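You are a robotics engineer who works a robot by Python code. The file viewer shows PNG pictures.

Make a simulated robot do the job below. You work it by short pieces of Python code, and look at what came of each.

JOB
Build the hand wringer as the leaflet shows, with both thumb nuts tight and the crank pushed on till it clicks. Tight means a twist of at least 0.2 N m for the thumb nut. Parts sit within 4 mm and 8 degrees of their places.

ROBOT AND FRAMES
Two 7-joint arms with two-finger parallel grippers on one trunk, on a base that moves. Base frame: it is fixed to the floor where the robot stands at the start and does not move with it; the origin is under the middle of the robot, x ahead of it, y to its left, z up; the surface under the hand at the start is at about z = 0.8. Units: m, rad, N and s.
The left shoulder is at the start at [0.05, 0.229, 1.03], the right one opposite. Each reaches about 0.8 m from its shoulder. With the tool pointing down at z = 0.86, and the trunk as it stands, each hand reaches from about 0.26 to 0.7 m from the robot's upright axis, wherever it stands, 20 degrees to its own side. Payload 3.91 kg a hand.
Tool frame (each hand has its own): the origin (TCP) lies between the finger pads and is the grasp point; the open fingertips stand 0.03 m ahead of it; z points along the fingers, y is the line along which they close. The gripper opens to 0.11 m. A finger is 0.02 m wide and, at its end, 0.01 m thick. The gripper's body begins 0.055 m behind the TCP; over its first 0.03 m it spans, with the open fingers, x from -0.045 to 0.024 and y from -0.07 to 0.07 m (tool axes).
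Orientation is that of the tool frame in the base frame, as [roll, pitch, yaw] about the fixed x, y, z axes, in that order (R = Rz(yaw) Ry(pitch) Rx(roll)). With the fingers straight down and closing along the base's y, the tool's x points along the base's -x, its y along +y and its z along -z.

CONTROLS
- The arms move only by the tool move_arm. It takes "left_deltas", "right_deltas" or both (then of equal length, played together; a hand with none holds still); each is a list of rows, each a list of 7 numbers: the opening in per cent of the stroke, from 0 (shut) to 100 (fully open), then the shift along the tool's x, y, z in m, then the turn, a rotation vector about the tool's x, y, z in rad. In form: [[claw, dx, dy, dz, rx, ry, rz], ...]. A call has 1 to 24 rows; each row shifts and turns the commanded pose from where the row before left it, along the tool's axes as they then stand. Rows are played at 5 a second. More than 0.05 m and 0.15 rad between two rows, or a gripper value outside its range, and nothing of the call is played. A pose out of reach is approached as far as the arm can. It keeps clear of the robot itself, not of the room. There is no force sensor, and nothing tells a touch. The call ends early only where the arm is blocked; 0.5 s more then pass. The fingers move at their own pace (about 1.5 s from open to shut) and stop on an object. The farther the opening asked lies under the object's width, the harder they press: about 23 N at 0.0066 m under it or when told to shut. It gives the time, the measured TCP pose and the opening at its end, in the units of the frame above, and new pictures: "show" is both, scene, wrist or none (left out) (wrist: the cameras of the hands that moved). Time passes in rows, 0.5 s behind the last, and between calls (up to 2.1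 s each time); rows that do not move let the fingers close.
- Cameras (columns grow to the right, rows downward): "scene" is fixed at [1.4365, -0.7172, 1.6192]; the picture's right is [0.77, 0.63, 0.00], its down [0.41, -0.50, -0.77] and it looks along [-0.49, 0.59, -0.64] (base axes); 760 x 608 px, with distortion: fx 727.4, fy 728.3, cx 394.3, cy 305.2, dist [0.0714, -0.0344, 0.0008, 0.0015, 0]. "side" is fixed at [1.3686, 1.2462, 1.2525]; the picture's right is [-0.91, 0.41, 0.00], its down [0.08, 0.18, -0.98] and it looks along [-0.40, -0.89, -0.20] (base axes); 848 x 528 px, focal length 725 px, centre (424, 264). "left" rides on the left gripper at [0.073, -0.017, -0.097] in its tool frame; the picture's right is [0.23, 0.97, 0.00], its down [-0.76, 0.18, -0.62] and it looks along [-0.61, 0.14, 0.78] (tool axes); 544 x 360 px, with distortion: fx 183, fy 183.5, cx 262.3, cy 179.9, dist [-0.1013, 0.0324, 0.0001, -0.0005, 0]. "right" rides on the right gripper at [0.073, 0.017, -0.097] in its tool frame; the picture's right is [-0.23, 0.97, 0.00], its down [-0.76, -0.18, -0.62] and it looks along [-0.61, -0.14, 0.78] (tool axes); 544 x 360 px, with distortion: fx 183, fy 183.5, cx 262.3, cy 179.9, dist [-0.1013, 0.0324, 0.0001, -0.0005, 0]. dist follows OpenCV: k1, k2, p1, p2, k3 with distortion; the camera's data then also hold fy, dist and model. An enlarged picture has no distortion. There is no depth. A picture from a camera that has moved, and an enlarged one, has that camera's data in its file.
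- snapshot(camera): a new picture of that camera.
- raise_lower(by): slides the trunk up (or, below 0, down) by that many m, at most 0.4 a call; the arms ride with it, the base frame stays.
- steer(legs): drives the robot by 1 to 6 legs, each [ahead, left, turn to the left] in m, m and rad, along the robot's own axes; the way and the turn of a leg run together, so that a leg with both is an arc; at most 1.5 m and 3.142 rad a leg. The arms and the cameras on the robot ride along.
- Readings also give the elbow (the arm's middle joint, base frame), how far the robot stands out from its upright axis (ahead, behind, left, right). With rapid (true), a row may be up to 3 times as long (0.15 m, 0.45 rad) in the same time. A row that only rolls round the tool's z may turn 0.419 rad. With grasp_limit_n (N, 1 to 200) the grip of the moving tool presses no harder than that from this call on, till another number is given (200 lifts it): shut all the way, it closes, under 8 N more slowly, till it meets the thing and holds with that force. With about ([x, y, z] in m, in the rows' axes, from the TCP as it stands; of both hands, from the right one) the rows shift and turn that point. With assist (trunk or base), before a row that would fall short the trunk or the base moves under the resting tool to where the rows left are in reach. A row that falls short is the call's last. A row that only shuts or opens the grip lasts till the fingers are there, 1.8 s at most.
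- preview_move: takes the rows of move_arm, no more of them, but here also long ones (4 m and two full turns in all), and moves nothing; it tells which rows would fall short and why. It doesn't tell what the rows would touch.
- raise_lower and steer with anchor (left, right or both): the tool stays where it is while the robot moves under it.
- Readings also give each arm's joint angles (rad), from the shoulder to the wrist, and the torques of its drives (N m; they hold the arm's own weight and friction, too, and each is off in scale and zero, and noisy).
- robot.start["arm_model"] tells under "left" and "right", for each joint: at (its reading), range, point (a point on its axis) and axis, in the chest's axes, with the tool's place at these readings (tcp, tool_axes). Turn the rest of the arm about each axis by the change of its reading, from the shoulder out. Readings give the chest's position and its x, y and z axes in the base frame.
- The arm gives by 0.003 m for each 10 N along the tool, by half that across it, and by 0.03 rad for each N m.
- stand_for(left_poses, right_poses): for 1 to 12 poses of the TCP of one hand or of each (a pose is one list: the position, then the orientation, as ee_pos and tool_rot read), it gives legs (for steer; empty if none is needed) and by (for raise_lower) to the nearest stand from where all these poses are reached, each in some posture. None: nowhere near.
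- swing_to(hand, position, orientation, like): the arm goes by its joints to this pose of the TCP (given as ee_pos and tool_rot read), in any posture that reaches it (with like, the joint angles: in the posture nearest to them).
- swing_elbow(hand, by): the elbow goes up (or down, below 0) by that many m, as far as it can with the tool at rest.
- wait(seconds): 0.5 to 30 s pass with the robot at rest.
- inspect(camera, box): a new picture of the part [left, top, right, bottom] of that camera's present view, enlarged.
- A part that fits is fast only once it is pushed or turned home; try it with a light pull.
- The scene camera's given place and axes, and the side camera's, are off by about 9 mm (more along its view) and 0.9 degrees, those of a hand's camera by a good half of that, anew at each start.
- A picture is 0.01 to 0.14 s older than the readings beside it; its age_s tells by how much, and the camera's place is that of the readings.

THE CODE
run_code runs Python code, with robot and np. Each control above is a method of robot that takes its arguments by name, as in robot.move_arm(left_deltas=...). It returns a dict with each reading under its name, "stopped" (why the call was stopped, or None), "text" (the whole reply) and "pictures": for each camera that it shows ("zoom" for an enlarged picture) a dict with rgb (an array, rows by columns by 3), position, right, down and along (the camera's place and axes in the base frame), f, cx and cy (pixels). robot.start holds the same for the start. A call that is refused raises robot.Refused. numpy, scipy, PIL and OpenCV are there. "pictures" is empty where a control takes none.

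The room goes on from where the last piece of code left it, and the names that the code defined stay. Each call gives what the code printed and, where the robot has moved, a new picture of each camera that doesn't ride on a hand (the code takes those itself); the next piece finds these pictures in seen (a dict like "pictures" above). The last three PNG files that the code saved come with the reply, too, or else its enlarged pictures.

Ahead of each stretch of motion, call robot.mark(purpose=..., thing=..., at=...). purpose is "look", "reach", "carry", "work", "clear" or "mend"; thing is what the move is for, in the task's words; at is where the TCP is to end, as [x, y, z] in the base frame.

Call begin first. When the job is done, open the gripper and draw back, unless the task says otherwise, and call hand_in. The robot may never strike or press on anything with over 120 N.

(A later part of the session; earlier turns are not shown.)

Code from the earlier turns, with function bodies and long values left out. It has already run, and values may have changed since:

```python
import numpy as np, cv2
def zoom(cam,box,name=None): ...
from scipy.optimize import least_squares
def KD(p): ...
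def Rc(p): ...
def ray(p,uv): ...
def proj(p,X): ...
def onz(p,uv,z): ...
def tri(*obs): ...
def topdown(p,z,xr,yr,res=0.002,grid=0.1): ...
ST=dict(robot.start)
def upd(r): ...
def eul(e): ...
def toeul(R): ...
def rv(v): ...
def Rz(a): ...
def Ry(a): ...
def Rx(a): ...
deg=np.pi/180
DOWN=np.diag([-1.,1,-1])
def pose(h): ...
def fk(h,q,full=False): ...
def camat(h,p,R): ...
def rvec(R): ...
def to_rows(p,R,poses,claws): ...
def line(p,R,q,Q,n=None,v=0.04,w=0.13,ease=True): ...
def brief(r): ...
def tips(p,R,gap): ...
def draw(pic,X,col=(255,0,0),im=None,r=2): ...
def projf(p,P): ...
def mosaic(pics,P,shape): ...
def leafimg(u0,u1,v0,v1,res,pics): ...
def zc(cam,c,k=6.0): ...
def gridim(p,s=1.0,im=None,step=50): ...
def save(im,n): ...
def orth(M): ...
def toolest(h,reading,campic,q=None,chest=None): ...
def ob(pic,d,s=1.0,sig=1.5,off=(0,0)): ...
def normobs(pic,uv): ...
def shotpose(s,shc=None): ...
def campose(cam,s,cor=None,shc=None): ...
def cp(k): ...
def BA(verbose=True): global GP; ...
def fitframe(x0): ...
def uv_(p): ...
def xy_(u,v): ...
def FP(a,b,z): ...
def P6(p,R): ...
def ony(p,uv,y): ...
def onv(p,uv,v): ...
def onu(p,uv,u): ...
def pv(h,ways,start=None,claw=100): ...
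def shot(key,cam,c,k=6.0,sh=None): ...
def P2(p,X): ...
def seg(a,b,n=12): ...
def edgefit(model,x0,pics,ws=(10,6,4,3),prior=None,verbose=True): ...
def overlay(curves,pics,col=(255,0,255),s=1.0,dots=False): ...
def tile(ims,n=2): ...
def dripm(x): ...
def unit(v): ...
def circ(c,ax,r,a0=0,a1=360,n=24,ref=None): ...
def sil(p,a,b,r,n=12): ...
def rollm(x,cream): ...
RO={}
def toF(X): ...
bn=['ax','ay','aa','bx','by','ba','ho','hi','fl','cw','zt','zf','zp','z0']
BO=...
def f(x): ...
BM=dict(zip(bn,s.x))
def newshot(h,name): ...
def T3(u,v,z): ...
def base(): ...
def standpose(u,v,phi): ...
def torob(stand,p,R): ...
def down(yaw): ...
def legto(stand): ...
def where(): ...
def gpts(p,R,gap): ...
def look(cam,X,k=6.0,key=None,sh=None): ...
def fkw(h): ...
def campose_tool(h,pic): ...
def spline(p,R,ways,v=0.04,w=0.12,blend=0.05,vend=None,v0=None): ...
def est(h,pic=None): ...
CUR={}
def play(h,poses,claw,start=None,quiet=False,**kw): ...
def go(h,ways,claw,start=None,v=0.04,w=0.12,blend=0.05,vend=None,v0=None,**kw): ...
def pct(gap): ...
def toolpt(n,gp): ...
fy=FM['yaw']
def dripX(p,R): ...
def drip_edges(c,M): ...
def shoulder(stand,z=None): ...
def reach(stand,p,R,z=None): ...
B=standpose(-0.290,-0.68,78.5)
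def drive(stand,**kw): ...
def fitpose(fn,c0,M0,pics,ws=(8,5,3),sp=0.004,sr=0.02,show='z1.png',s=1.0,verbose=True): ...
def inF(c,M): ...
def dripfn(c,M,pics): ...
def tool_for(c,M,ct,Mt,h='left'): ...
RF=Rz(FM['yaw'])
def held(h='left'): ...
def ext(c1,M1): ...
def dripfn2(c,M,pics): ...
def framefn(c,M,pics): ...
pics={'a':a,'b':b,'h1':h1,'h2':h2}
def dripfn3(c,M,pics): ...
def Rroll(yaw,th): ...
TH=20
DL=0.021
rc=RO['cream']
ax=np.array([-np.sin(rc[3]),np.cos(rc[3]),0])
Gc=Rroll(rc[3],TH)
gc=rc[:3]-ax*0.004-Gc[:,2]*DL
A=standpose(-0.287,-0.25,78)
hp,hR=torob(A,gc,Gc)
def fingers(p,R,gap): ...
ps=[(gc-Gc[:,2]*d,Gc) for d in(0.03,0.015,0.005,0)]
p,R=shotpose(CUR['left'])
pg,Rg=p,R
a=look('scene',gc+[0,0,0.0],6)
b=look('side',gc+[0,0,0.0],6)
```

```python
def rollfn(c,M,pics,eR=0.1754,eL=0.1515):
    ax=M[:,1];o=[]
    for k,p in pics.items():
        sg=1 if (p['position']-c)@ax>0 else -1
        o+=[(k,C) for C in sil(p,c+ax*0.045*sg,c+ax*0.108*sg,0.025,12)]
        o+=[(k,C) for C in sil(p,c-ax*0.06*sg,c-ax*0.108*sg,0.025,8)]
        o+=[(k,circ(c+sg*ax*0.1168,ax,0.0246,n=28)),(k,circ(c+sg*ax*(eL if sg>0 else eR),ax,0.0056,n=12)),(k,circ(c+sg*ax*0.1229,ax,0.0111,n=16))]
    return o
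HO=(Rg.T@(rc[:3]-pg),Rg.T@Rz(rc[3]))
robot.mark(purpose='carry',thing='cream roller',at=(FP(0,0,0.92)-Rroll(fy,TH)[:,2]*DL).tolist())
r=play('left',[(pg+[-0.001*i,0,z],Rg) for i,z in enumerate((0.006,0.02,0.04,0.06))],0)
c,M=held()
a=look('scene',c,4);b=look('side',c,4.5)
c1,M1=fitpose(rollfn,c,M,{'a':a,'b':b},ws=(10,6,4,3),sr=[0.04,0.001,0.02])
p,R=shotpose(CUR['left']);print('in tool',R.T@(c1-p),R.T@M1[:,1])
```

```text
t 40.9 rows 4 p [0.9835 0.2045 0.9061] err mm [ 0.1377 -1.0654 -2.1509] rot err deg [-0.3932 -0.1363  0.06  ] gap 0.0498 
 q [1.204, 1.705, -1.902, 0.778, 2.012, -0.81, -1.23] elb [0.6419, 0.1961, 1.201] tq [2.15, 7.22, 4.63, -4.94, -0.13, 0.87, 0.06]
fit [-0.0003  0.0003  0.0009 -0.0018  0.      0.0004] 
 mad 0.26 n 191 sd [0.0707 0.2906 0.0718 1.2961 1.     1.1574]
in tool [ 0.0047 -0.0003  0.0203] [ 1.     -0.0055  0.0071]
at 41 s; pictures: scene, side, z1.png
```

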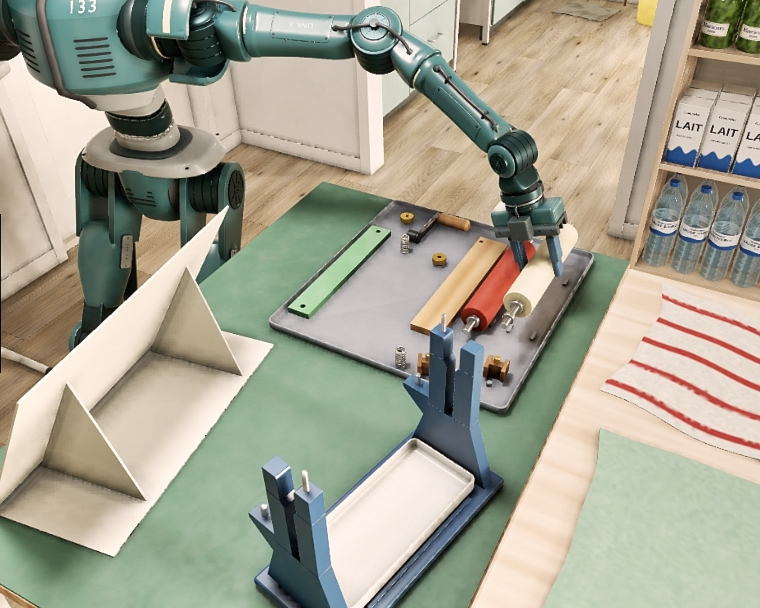

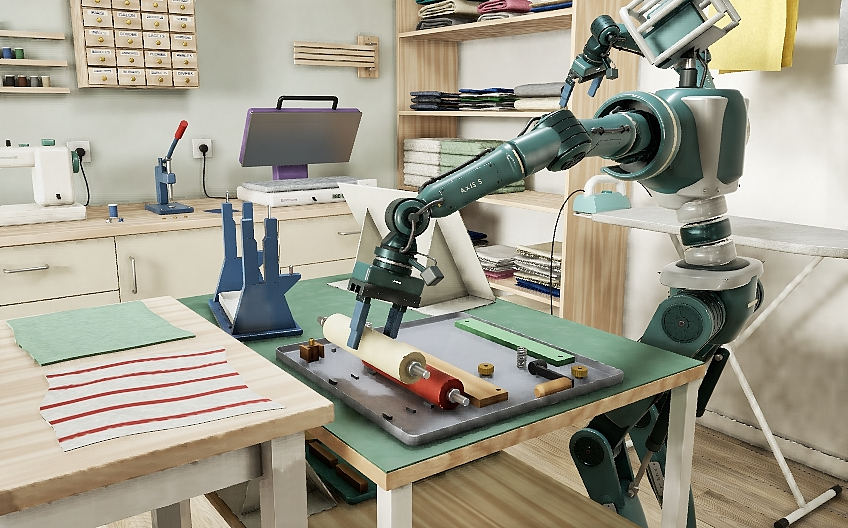

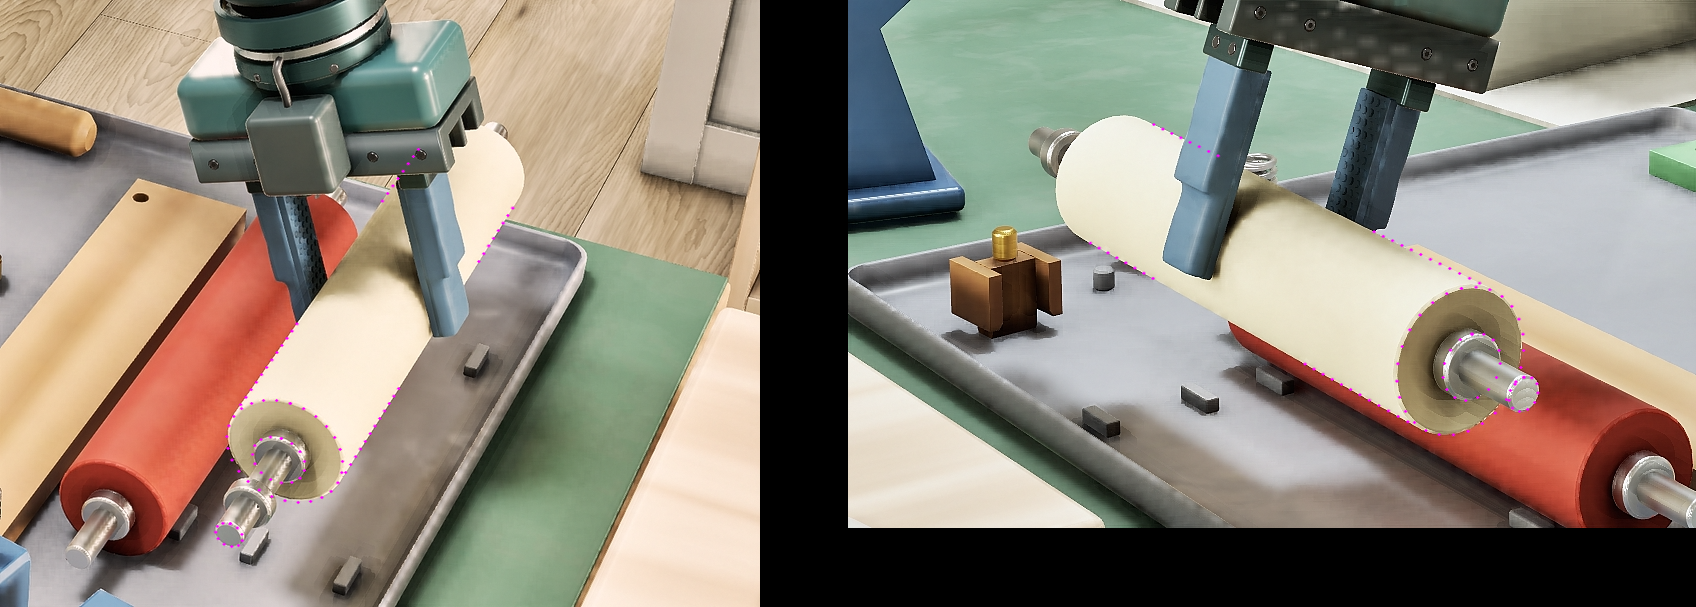

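```python
p,R=shotpose(CUR['left']);HO=(R.T@(c1-p),R.T@M1)
def tool_part(ct,Mt):
    R=Mt@HO[1].T;return ct-R@HO[0],R
B=standpose(-0.289,-0.65,78)
tp,tR=tool_part(FP(0,0,1.115),RF)
print(reach(B,tp,tR),reach(B,*tool_part(FP(0,0,0.92),RF)))
r=go('left',[torob(B,tp,tR)],0,v=0.04)
r=drive(B)
r=go('left',[tool_part(FP(0,0,1.10),RF),tool_part(FP(0,0,1.085),RF)],0,v=0.01,blend=0.005)
def measure(fn,ks=(3,4.5),**kw):
    global HO,c1,M1,pics
    c,M=held();pics={'a':look('scene',c,ks[0]),'b':look('side',c,ks[1])}
    c1,M1=fitpose(fn,c,M,pics,**kw);inF(c1,M1);p,R=shotpose(CUR['left']);HO=(R.T@(c1-p),R.T@M1);print('in tool',HO[0])
measure(rollfn,ws=(8,5,3),sr=[0.03,0.001,0.02])
```

```text
0.564 0.558
t 43.7 rows 8 p [0.983  0.0845 1.1379] err mm [-2.3832 -2.1887  3.7132] rot err deg [0.2744 0.2072 0.1677] gap 0.0493 
 q [1.262, 1.623, -0.798, 0.927, 1.152, -1.63, -1.218] elb [0.6505, 0.1729, 1.2118] tq [5.36, 6.3, 6.2, 1.95, -0.31, 0.72, 0.01]
steer: None dt 2.9
stand u,v [-0.2921 -0.6436] phi 77.89 z 1.1977
t 48.0 rows 5 p [ 1.0691 -0.3151  1.1041] err mm [ 0.0418 -0.5915 -0.0304] rot err deg [-0.0719 -0.027  -0.2114] gap 0.0493 
 q [1.192, 1.658, -0.915, 0.946, 1.29, -1.496, -1.182] elb [0.7296, -0.2106, 1.214] tq [5.05, 7.14, 6.95, 1.09, -0.42, 0.66, 0.08]
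fit [ 0.001   0.0004  0.0003 -0.0001  0.      0.001 ] 
 mad 0.3 n 181 sd [0.141  0.2904 0.173  1.8139 1.     1.515 ]
in frame mm [   1.1   -0.2 1085.2] rot deg [-0.08 -0.03 -0.15]
in tool [0.0052 0.0007 0.0204]
at 48 s; pictures: scene, side, z1.png
```

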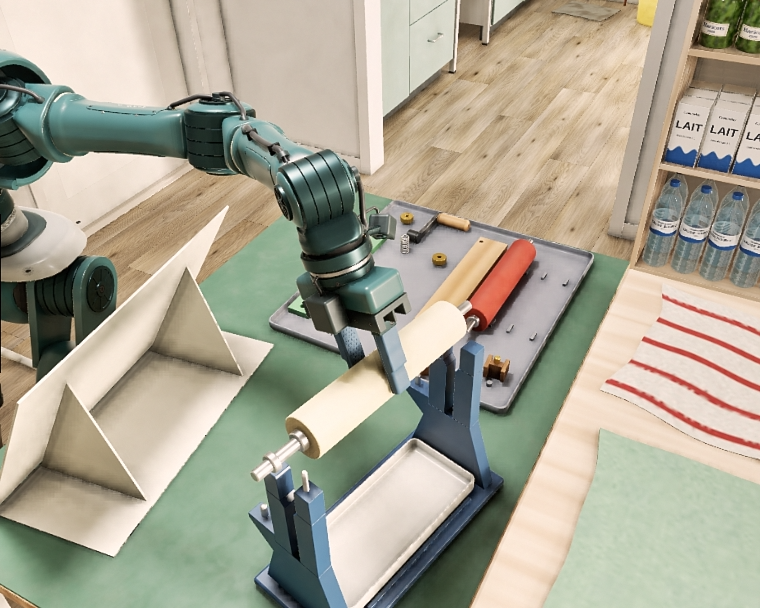

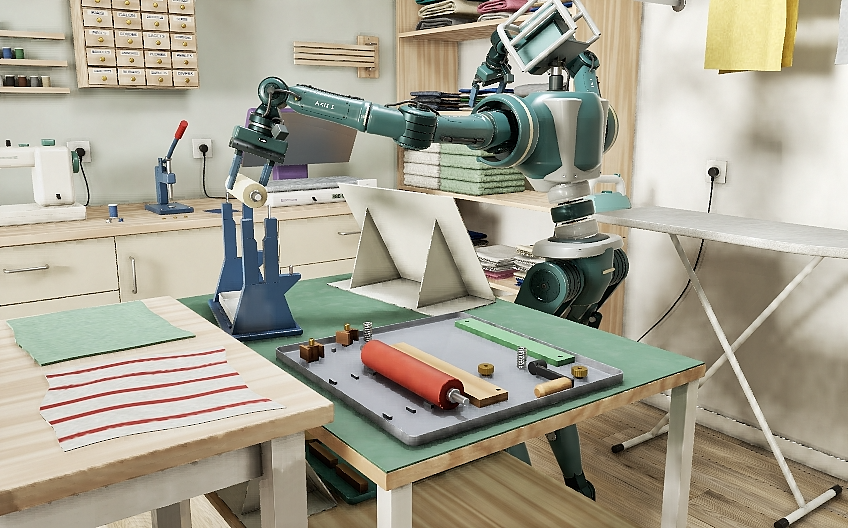

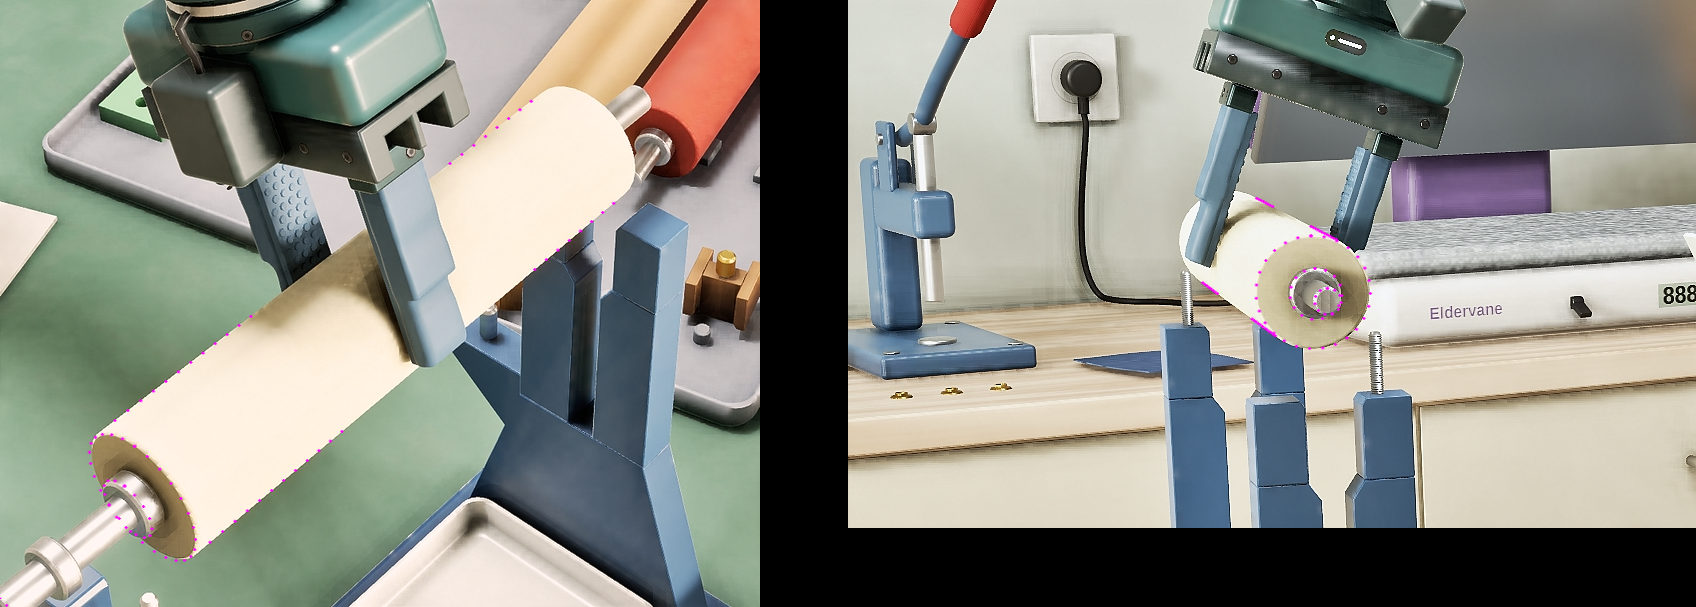

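```python
r=play('left',[tool_part(FP(0,0,z),RF) for z in(1.075,1.055,1.035,1.023,1.018)],0)
measure(rollfn,ks=(2.8,4.5),ws=(6,4,3),sr=[0.02,0.001,0.02],sp=0.002)
```

```text
t 50.1 rows 5 p [ 1.0695 -0.3148  1.0371] err mm [1.4749 0.076  0.2113] rot err deg [ 0.1303 -0.0761  0.1271] gap 0.0493 
 q [1.093, 1.702, -1.138, 0.995, 1.482, -1.257, -1.115] elb [0.7261, -0.2015, 1.2157] tq [5.27, 9.1, 7.07, -0.92, -0.42, 0.78, 0.04]
fit [-0.     -0.0003 -0.0001  0.0014  0.     -0.0002] 
 mad 0.27 n 168 sd [0.1584 0.2514 0.2146 1.9785 1.     1.4851]
in frame mm [   1.5   -0.1 1018.2] rot deg [ 0.21 -0.07  0.12]
in tool [0.0049 0.0007 0.0205]
at 50 s; pictures: scene, side, z1.png
```

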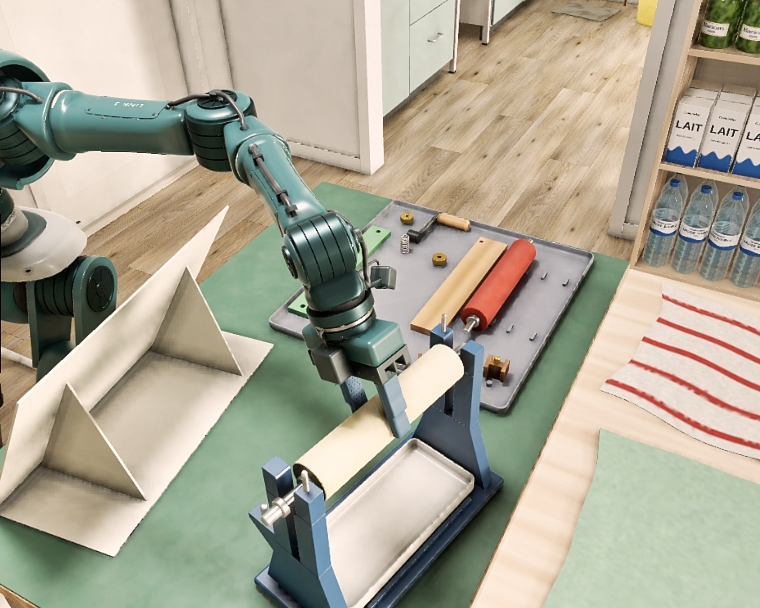

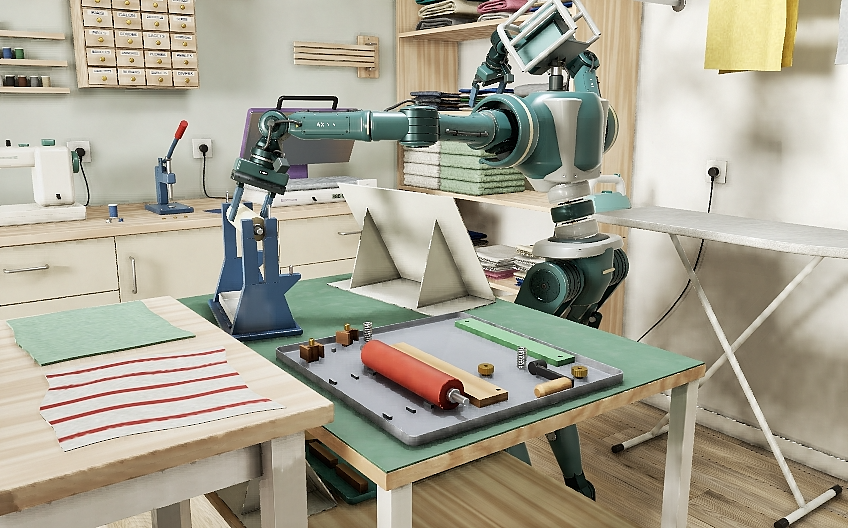

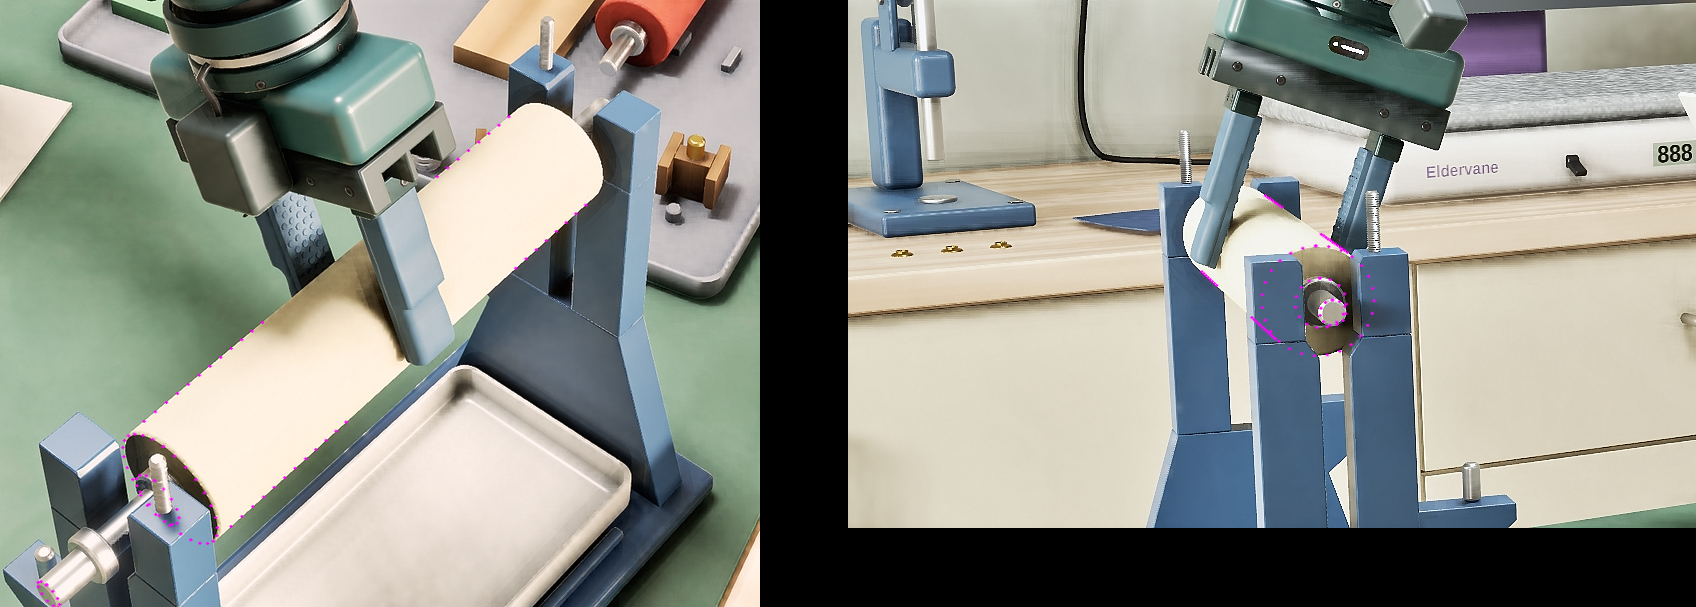

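```python
r=play('left',[tool_part(FP(-0.0003,0,z),RF) for z in(1.012,1.002,0.99,0.972,0.954,0.938,0.927,0.921,0.9192)],0)
measure(rollfn,ks=(2.8,4.5),ws=(6,4,3),sr=[0.02,0.001,0.02],sp=0.002)
```

```text
t 52.4 rows 9 p [ 1.0671 -0.3134  0.9392] err mm [-0.656   1.1888  1.0139] rot err deg [0.06   0.0284 0.107 ] gap 0.0493 
 q [0.967, 1.653, -1.382, 0.965, 1.682, -0.949, -1.096] elb [0.7312, -0.2144, 1.2035] tq [4.34, 12.37, 5.56, -2.81, -0.4, 0.37, 0.06]
fit [-0.001   0.0002 -0.0023  0.0205  0.     -0.0112] 
 mad 0.54 n 112 sd [0.3799 0.5658 0.7058 5.9233 1.     3.286 ]
in frame mm [ -2.    1.4 917.9] rot deg [ 1.23  0.03 -0.53]
in tool [ 0.005  -0.001   0.0223]
at 52 s; pictures: scene, side, z1.png
```

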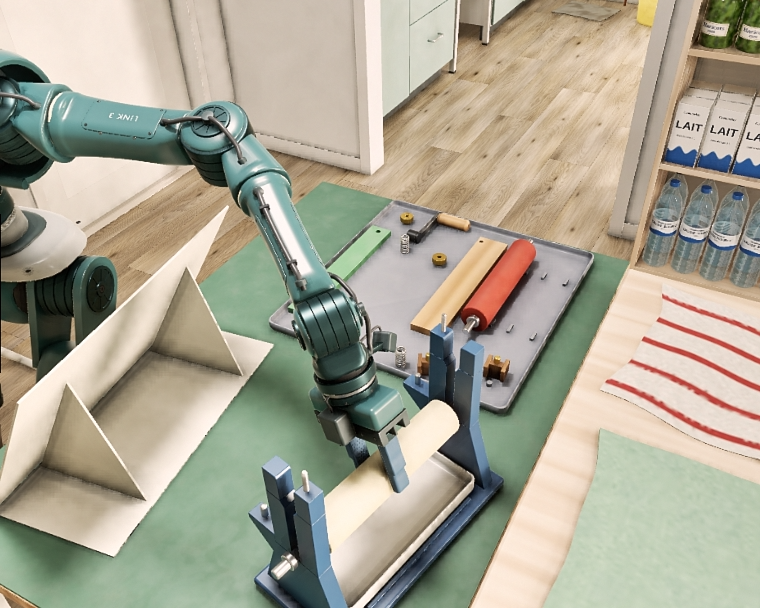

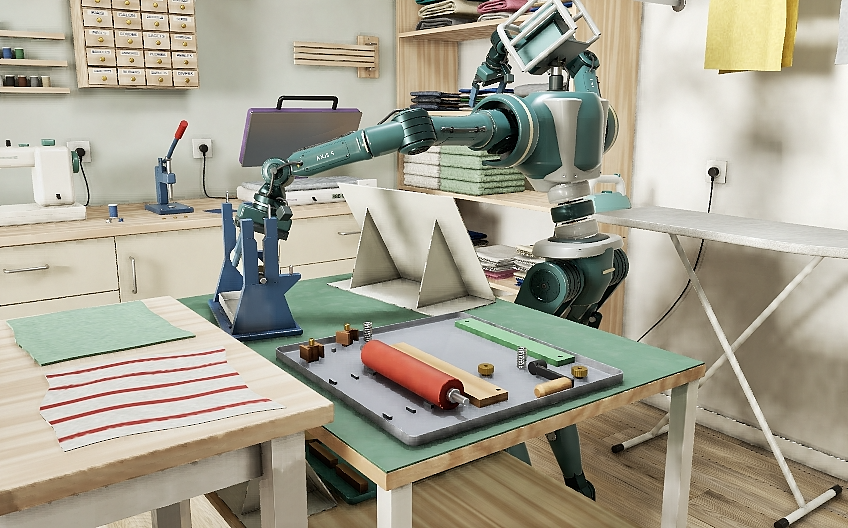

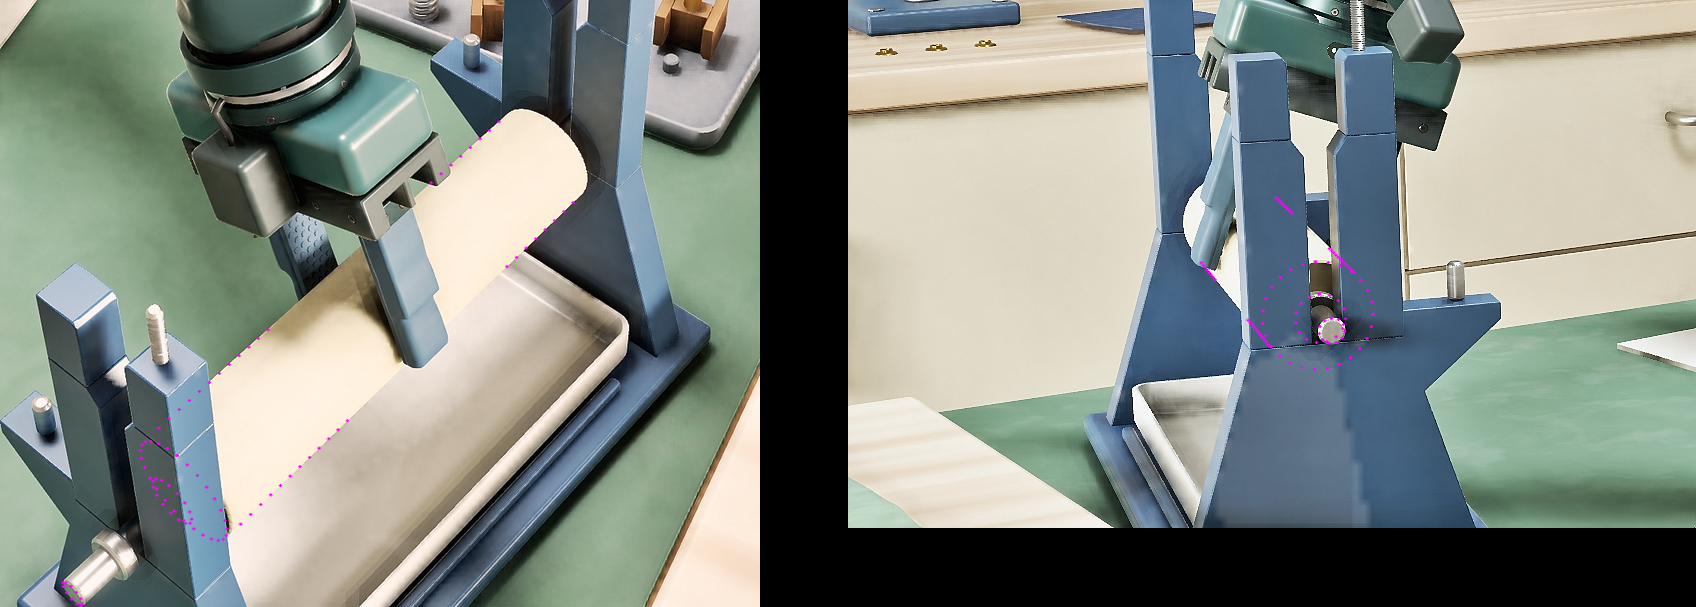

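```python
pics={'s7':shot('tmp1','scene',(540,270)),'s8':shot('tmp2','scene',(490,345)),'d7':shot('tmp3','side',(435,400)),'d4':shot('tmp4','side',(350,345))}
RO['red']=edgefit(lambda x:rollm(x,0),RO['red'],pics,ws=(6,4,3))
rr=RO['red'];Gr=Rroll(rr[3],18);gr=rr[:3]-Gr[:,2]*DL+Gr[:,1]*0.0007
A=standpose(-0.290,-0.28,78);print(reach(A,gr,Gr))
hp,hR=torob(A,gr,Gr)
robot.mark(purpose='clear',thing='cream roller',at=FP(-0.04,0,1.125).tolist())
p,R=shotpose(CUR['left'])
ps=spline(p,R,[(p-R[:,2]*0.05,R),(FP(-0.04,0,1.125),hR)],blend=0.03,v=0.045)
r=play('left',[(p,R)]+ps,[pct(0.062)]*3+[pct(0.056)]*(len(ps)-2))
robot.mark(purpose='reach',thing='red roller',at=gr.tolist())
r=drive(A)
r=go('left',[(gr-Gr[:,2]*0.12,Gr),(gr-Gr[:,2]*0.04,Gr)],pct(0.056),blend=0.05,v=0.045,vend=[0.6,0.3])
p,R=shotpose(CUR['left'])
a=look('scene',gr+[0,0,0.02],6);b=look('side',gr+[0,0,0.02],6)
save(tile(overlay(fingers(p,R,ST['left_finger_gap']),{'a':a,'b':b}).values()),'z1.png');print(R.T@(rr[:3]-p))
```

```text
fit [0.9184 0.1973 0.8281 0.1878 0.025  0.1163 0.0061 0.151  0.1515 0.0115 0.1227] 
 mad 0.25 n 217 sd [0.0797 0.1078 0.1062 0.4776 0.0383 0.2099 0.0561 0.3092 0.2464 0.0634 0.1823]
0.536
t 55.1 rows 7 p [ 1.0344 -0.3118  1.1229] err mm [-1.403  -2.9767 -2.0511] rot err deg [-0.0667  0.2366  0.0086] gap 0.0555 
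 q [1.051, 1.751, -0.815, 1.11, 1.339, -1.592, -0.869] elb [0.7196, -0.1904, 1.2326] tq [2.5, 7.21, 5.22, -0.54, -0.24, 0.25, 0.08]
steer: None dt 2.7
stand u,v [-0.284  -0.2798] phi 78.35 z 1.1959
t 60.0 rows 9 p [0.9013 0.1925 0.8883] err mm [ 0.7131 -1.4157  1.9868] rot err deg [-0.0979  0.0852 -0.2778] gap 0.0555 
 q [1.346, 2.054, -1.977, 1.312, 1.649, -0.756, -0.941] elb [0.5912, 0.2462, 1.2178] tq [-2.05, 3.1, 4.46, -2.35, -0.05, 0.25, -0.01]
[ 0.0017 -0.0016  0.0628]
at 60 s; pictures: scene, side, z1.png
```

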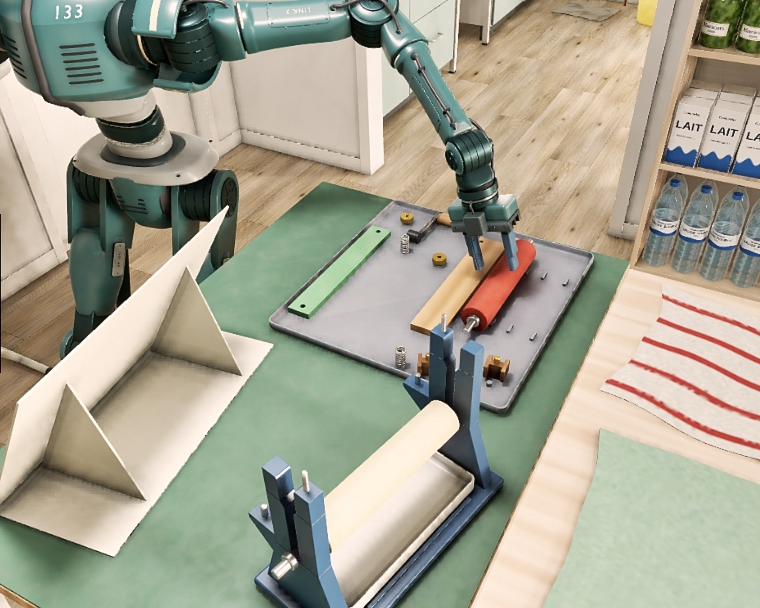

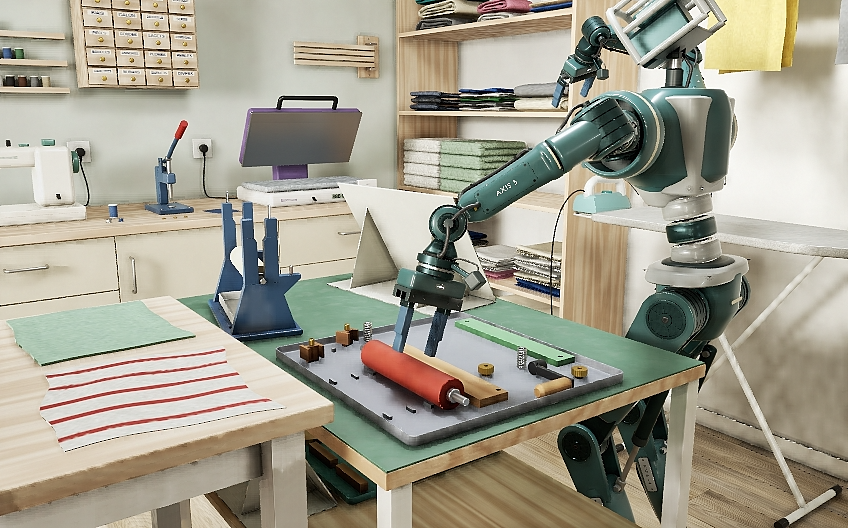

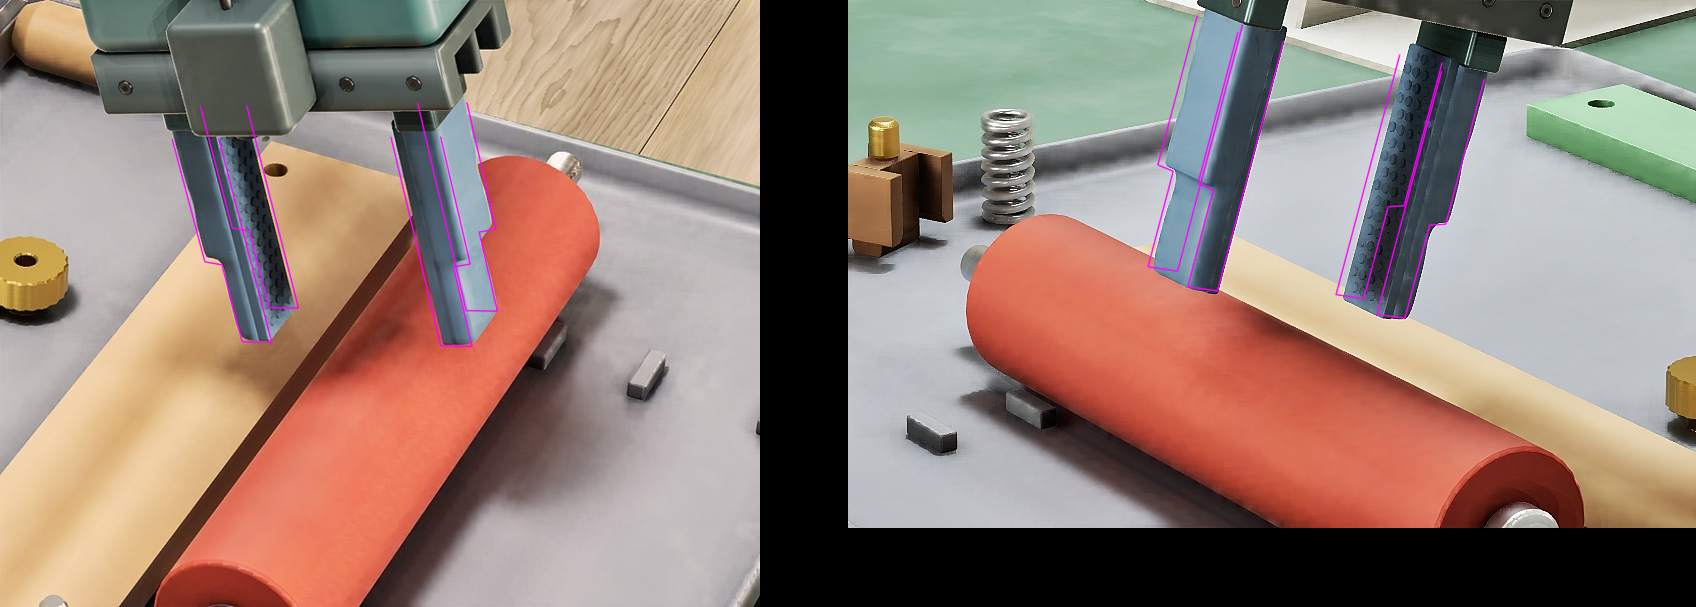

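```python
g2=gr+Gr[:,1]*0.0004
ps=[(g2-Gr[:,2]*d,Gr) for d in(0.03,0.015,0.005,0)]
r=play('left',ps+[ps[-1]],[pct(0.056)]*4+[0])
pg,Rg=shotpose(CUR['left']);HO=(Rg.T@(rr[:3]-pg),Rg.T@Rz(rr[3]));print(HO[0])
HO[0][1]=0
redfn=lambda c,M,pics:rollfn(c,M,pics,eR=0.1515)
if 0.046<ST['left_finger_gap']<0.052 and HO[0][2]<0.0235:
    B=standpose(-0.290,-0.65,78)
    tp,tR=tool_part(FP(0,0,1.115),RF)
    robot.mark(purpose='carry',thing='red roller',at=tool_part(FP(0,0,0.97),RF)[0].tolist())
    r=go('left',[(pg+[0,0,0.07],Rg),torob(B,tp,tR)],0,v=0.04,blend=0.04,v0=[0.2,0.5])
    measure(redfn,ws=(10,6,4,3),sr=[0.03,0.001,0.02])
```

```text
t 62.1 rows 5 p [0.9127 0.197  0.8474] err mm [-0.4048  0.7149 -1.0031] rot err deg [0.2026 0.0797 0.2275] gap 0.0496 
 q [1.442, 1.946, -2.185, 1.166, 1.749, -0.658, -0.995] elb [0.6102, 0.2246, 1.2025] tq [-1.25, 2.0, 4.08, -3.41, -0.31, 0.56, 0.06]
[-0.0009 -0.0005  0.0201]
t 65.4 rows 11 p [0.9979 0.0514 1.132 ] err mm [-1.4839  2.0485 -2.1941] rot err deg [ 0.0022 -0.1318  0.083 ] gap 0.0496 
 q [1.168, 1.613, -0.681, 0.871, 1.147, -1.649, -1.257] elb [0.6702, 0.1343, 1.2098] tq [5.04, 8.41, 5.71, 2.46, -0.21, 0.58, 0.11]
fit [ 0.0007  0.0005 -0.0004  0.0006  0.     -0.0016] 
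 mad 0.27 n 190 sd [0.1111 0.433  0.1088 1.4335 1.     1.7219]
in frame mm [ -79.5  358.9 1112.4] rot deg [ 0.04 -0.13 -0.37]
in tool [-0.0003  0.0005  0.0207]
at 65 s; pictures: scene, side, z1.png
```

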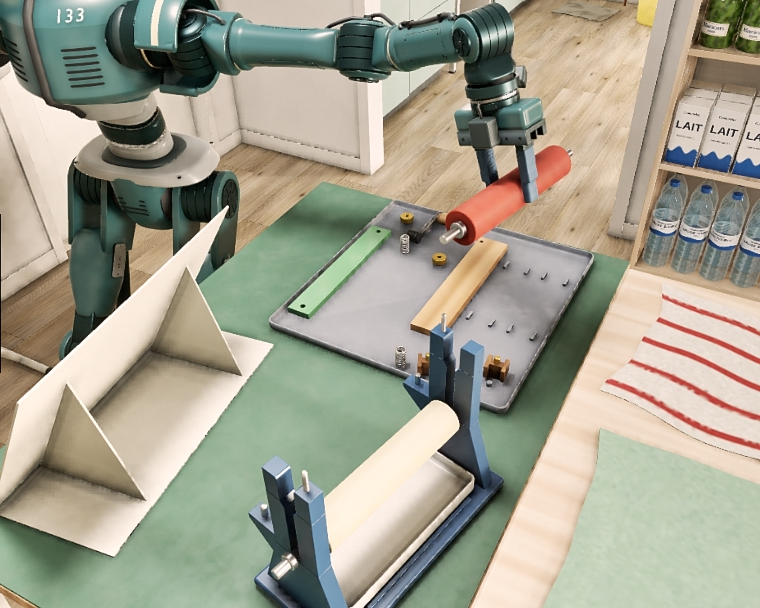

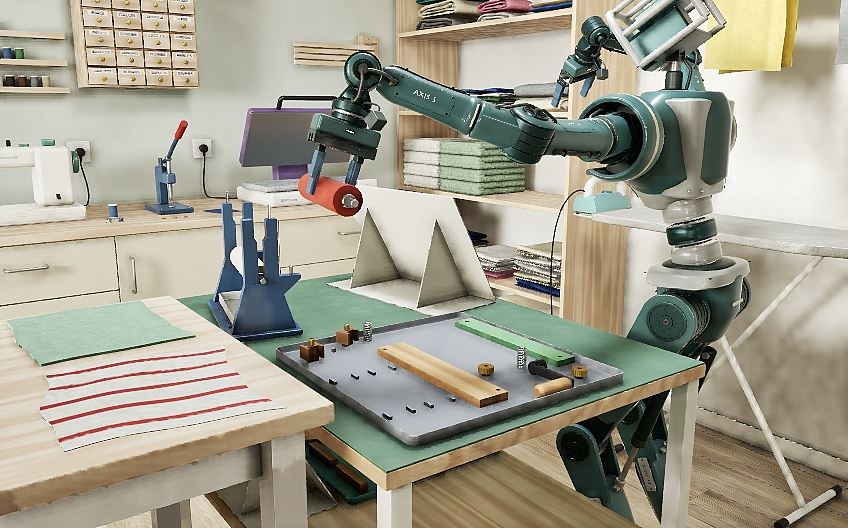

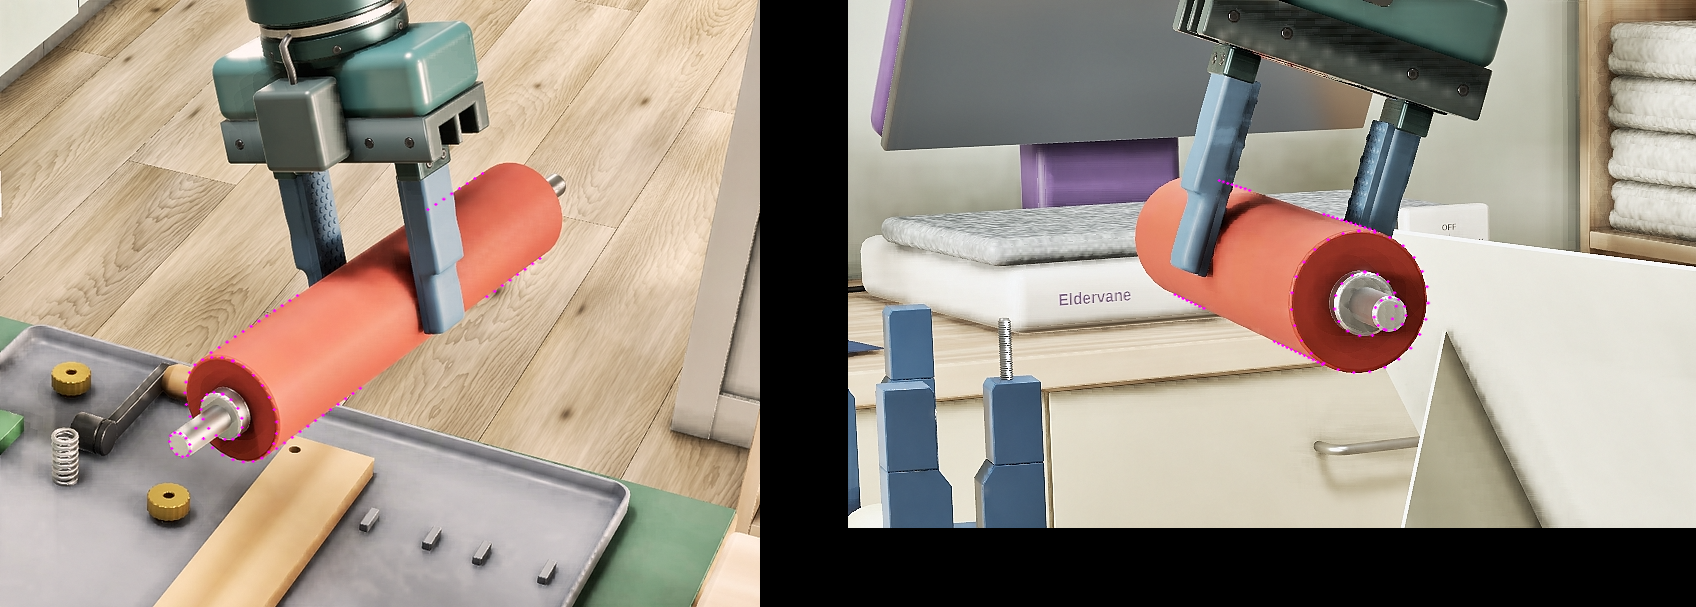

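```python
B=standpose(-0.289,-0.625,78)
print(reach(B,*tool_part(FP(0,0,1.115),RF)))
r=drive(B)
r=go('left',[tool_part(FP(0,0,1.105),RF),tool_part(FP(0,0,1.085),RF)],0,v=0.015,blend=0.008)
measure(redfn,ws=(8,5,3),sr=[0.03,0.001,0.02],show=None)
e=toF(c1)
if abs(e[0])<0.003 and abs(e[1])<0.003:
    r=play('left',[tool_part(FP(-0.0005,0,z),RF) for z in(1.075,1.055,1.035,1.023,1.018)],0)
    measure(redfn,ks=(2.8,4.5),ws=(6,4,3),sr=[0.02,0.001,0.02],sp=0.002)
```

```text
0.575
steer: None dt 2.6
stand u,v [-0.2893 -0.6203] phi 78.18 z 1.1939
t 70.1 rows 5 p [ 1.0697 -0.3088  1.105 ] err mm [0.7878 0.5698 0.5247] rot err deg [ 0.0352 -0.1302 -0.1636] gap 0.0496 
 q [1.108, 1.566, -0.696, 0.857, 1.171, -1.583, -1.208] elb [0.7378, -0.2124, 1.1994] tq [5.48, 9.2, 5.6, 2.66, -0.15, 0.74, 0.08]
fit [-0.0006 -0.0007  0.0009 -0.0014  0.      0.0031] 
 mad 0.29 n 193 sd [0.1306 0.2432 0.1611 1.5985 1.     1.3248]
in frame mm [   0.2   -0.2 1086.4] rot deg [-0.04 -0.13  0.02]
in tool [-0.0011  0.0002  0.0197]
t 71.7 rows 5 p [ 1.0687 -0.3073  1.0372] err mm [-0.3912  1.2734  0.5436] rot err deg [0.0343 0.1024 0.0085] gap 0.0496 
 q [0.937, 1.646, -0.929, 0.922, 1.464, -1.323, -1.133] elb [0.727, -0.1944, 1.2094] tq [6.21, 11.63, 6.88, -0.33, -0.35, 0.58, 0.03]
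fit [ 0.     -0.0005 -0.0007  0.0017 -0.     -0.0021] 
 mad 0.26 n 170 sd [0.1599 0.274  0.217  2.0881 1.     1.566 ]
in frame mm [  -0.9    0.8 1017.8] rot deg [ 0.13  0.1  -0.11]
in tool [-0.0016  0.      0.0204]
at 72 s; pictures: scene, side, z1.png
```

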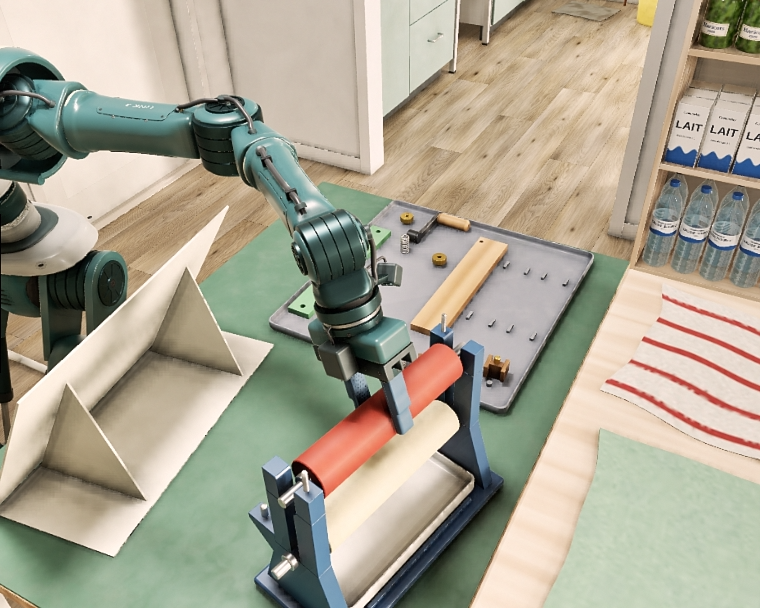

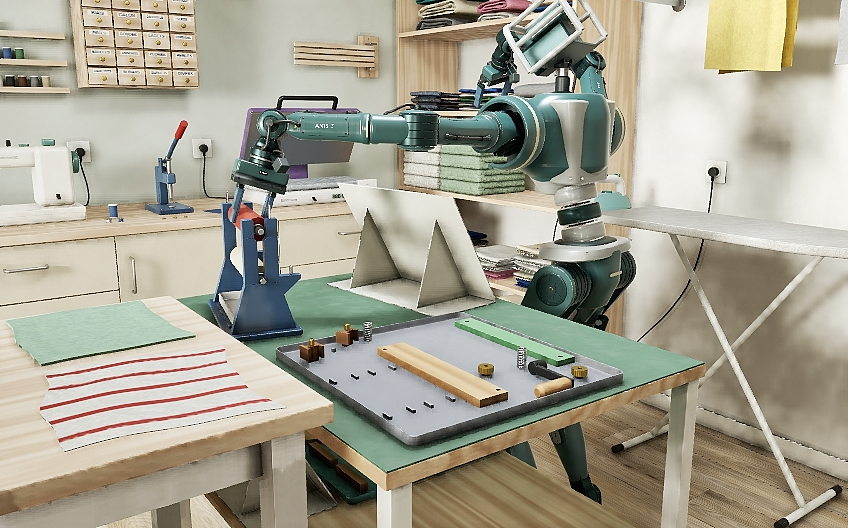

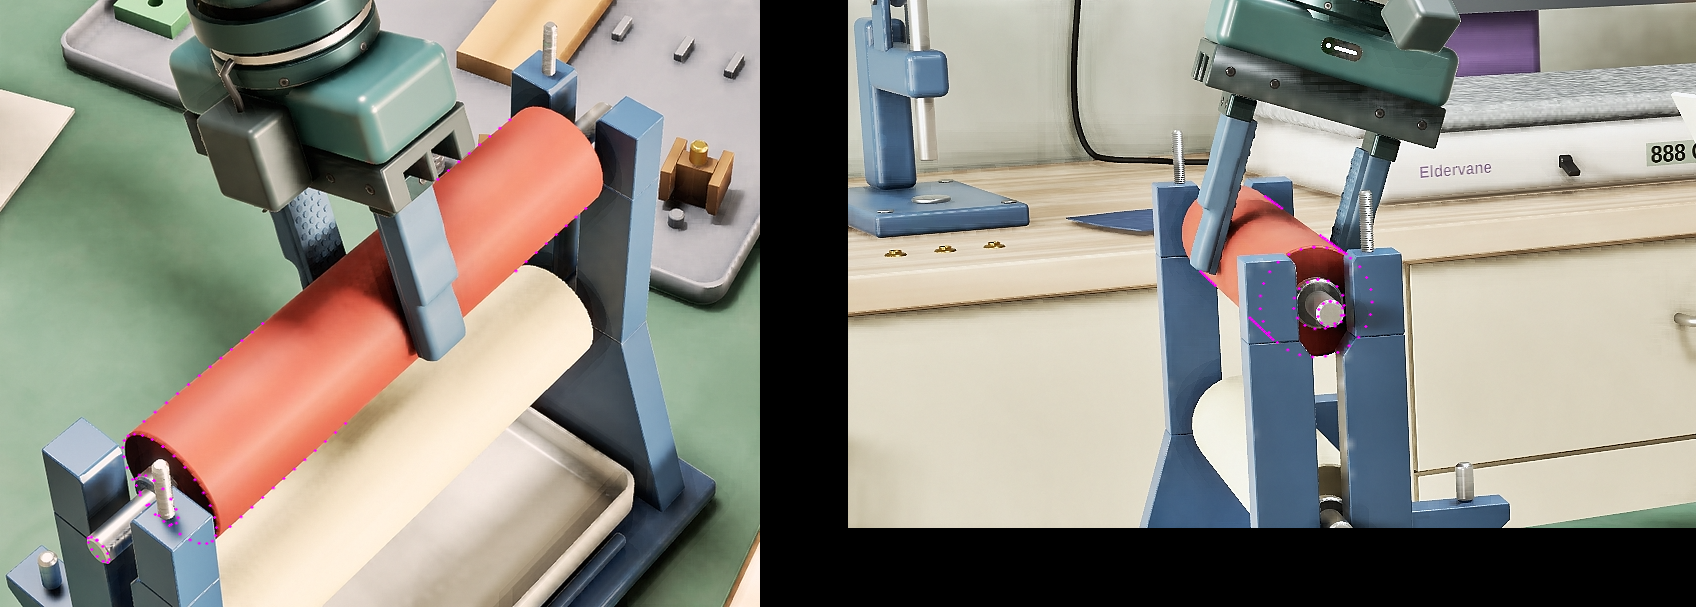

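```python
r=play('left',[tool_part(FP(-0.0002,0,z),RF) for z in(1.012,1.002,0.99,0.979,0.972,0.9692)],0)
inF(*held())
cps={k:cp(k) for k in['sA','sB','dA','dB']}
def f(x):
    d=dict(zip(bn,x));r=[]
    for k,w,uv,e in BO:
        X=Rz(d[w+'a'])@np.array(eval(e,{},d))+np.array([d[w+'x'],d[w+'y'],0]);r+=list(P2(cps[k],X)[0]-uv)
    return np.array(r)
s=least_squares(f,list(BM.values()),loss='soft_l1',f_scale=2,x_scale=1e-3)
BM=dict(zip(bn,s.x));print({k:round(float(v),4) for k,v in BM.items()})
def Rtilt(yaw,th): return Rz(yaw)@Ry(-th*deg)@DOWN
TB=20
Gb=Rtilt(BM['ba']-np.pi/2,TB);tipb=np.array([BM['bx'],BM['by'],BM['zt']-0.012])+Rz(BM['ba']-np.pi/2)@[0.002,0,0];gb=tipb-Gb[:,2]*0.03
Pb=Rtilt(fy,TB)
print(reach(base(),gb,Gb),[reach(base(),FP(0.002,s*0.135,z)-Pb[:,2]*0.03,Pb) for s in(1,-1) for z in(1.0,1.09)])
p,R=shotpose(CUR['left'])
print(pv('left',[(p-R[:,2]*0.05,R),(FP(-0.06,0,1.12),R),(FP(-0.12,0.2,1.12),Gb),(gb-Gb[:,2]*0.08,Gb),(gb,Gb),(gb+[0,0,0.1],Gb),(FP(-0.1,0.15,1.13),Pb),(FP(0,-0.135,1.1)-Pb[:,2]*0.03,Pb),(FP(0,-0.135,1.0)-Pb[:,2]*0.03,Pb)]))
a=look('scene',FP(0,0,0.96),2.6);b=look('side',FP(0,0.135,0.96),6);save(tile([a['rgb'],b['rgb']]),'z1.png')
```

```text
t 73.2 rows 6 p [ 1.07   -0.3082  0.9876] err mm [ 0.6636 -0.0562 -0.9583] rot err deg [ 0.2126 -0.0335 -0.1672] gap 0.0497 
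 q [0.859, 1.634, -1.047, 0.915, 1.576, -1.166, -1.117] elb [0.7344, -0.1989, 1.2039] tq [5.11, 12.75, 6.02, -1.91, -0.23, 0.49, 0.02]
in frame mm [  0.5   0.  968.2] rot deg [ 0.21 -0.03 -0.17]
{'ax': 1.0312, 'ay': 0.0131, 'aa': 0.2805, 'bx': 0.9439, 'by': -0.0485, 'ba': 0.6135, 'ho': 0.0168, 'hi': 0.0107, 'fl': 0.0149, 'cw': 0.0061, 'zt': 0.8332, 'zf': 0.8107, 'zp': 0.8465, 'z0': 0.8039}
0.586 [0.578, 0.587, 0.566, 0.575]
every row is in reach
at 73 s; pictures: scene, side, z1.png
```

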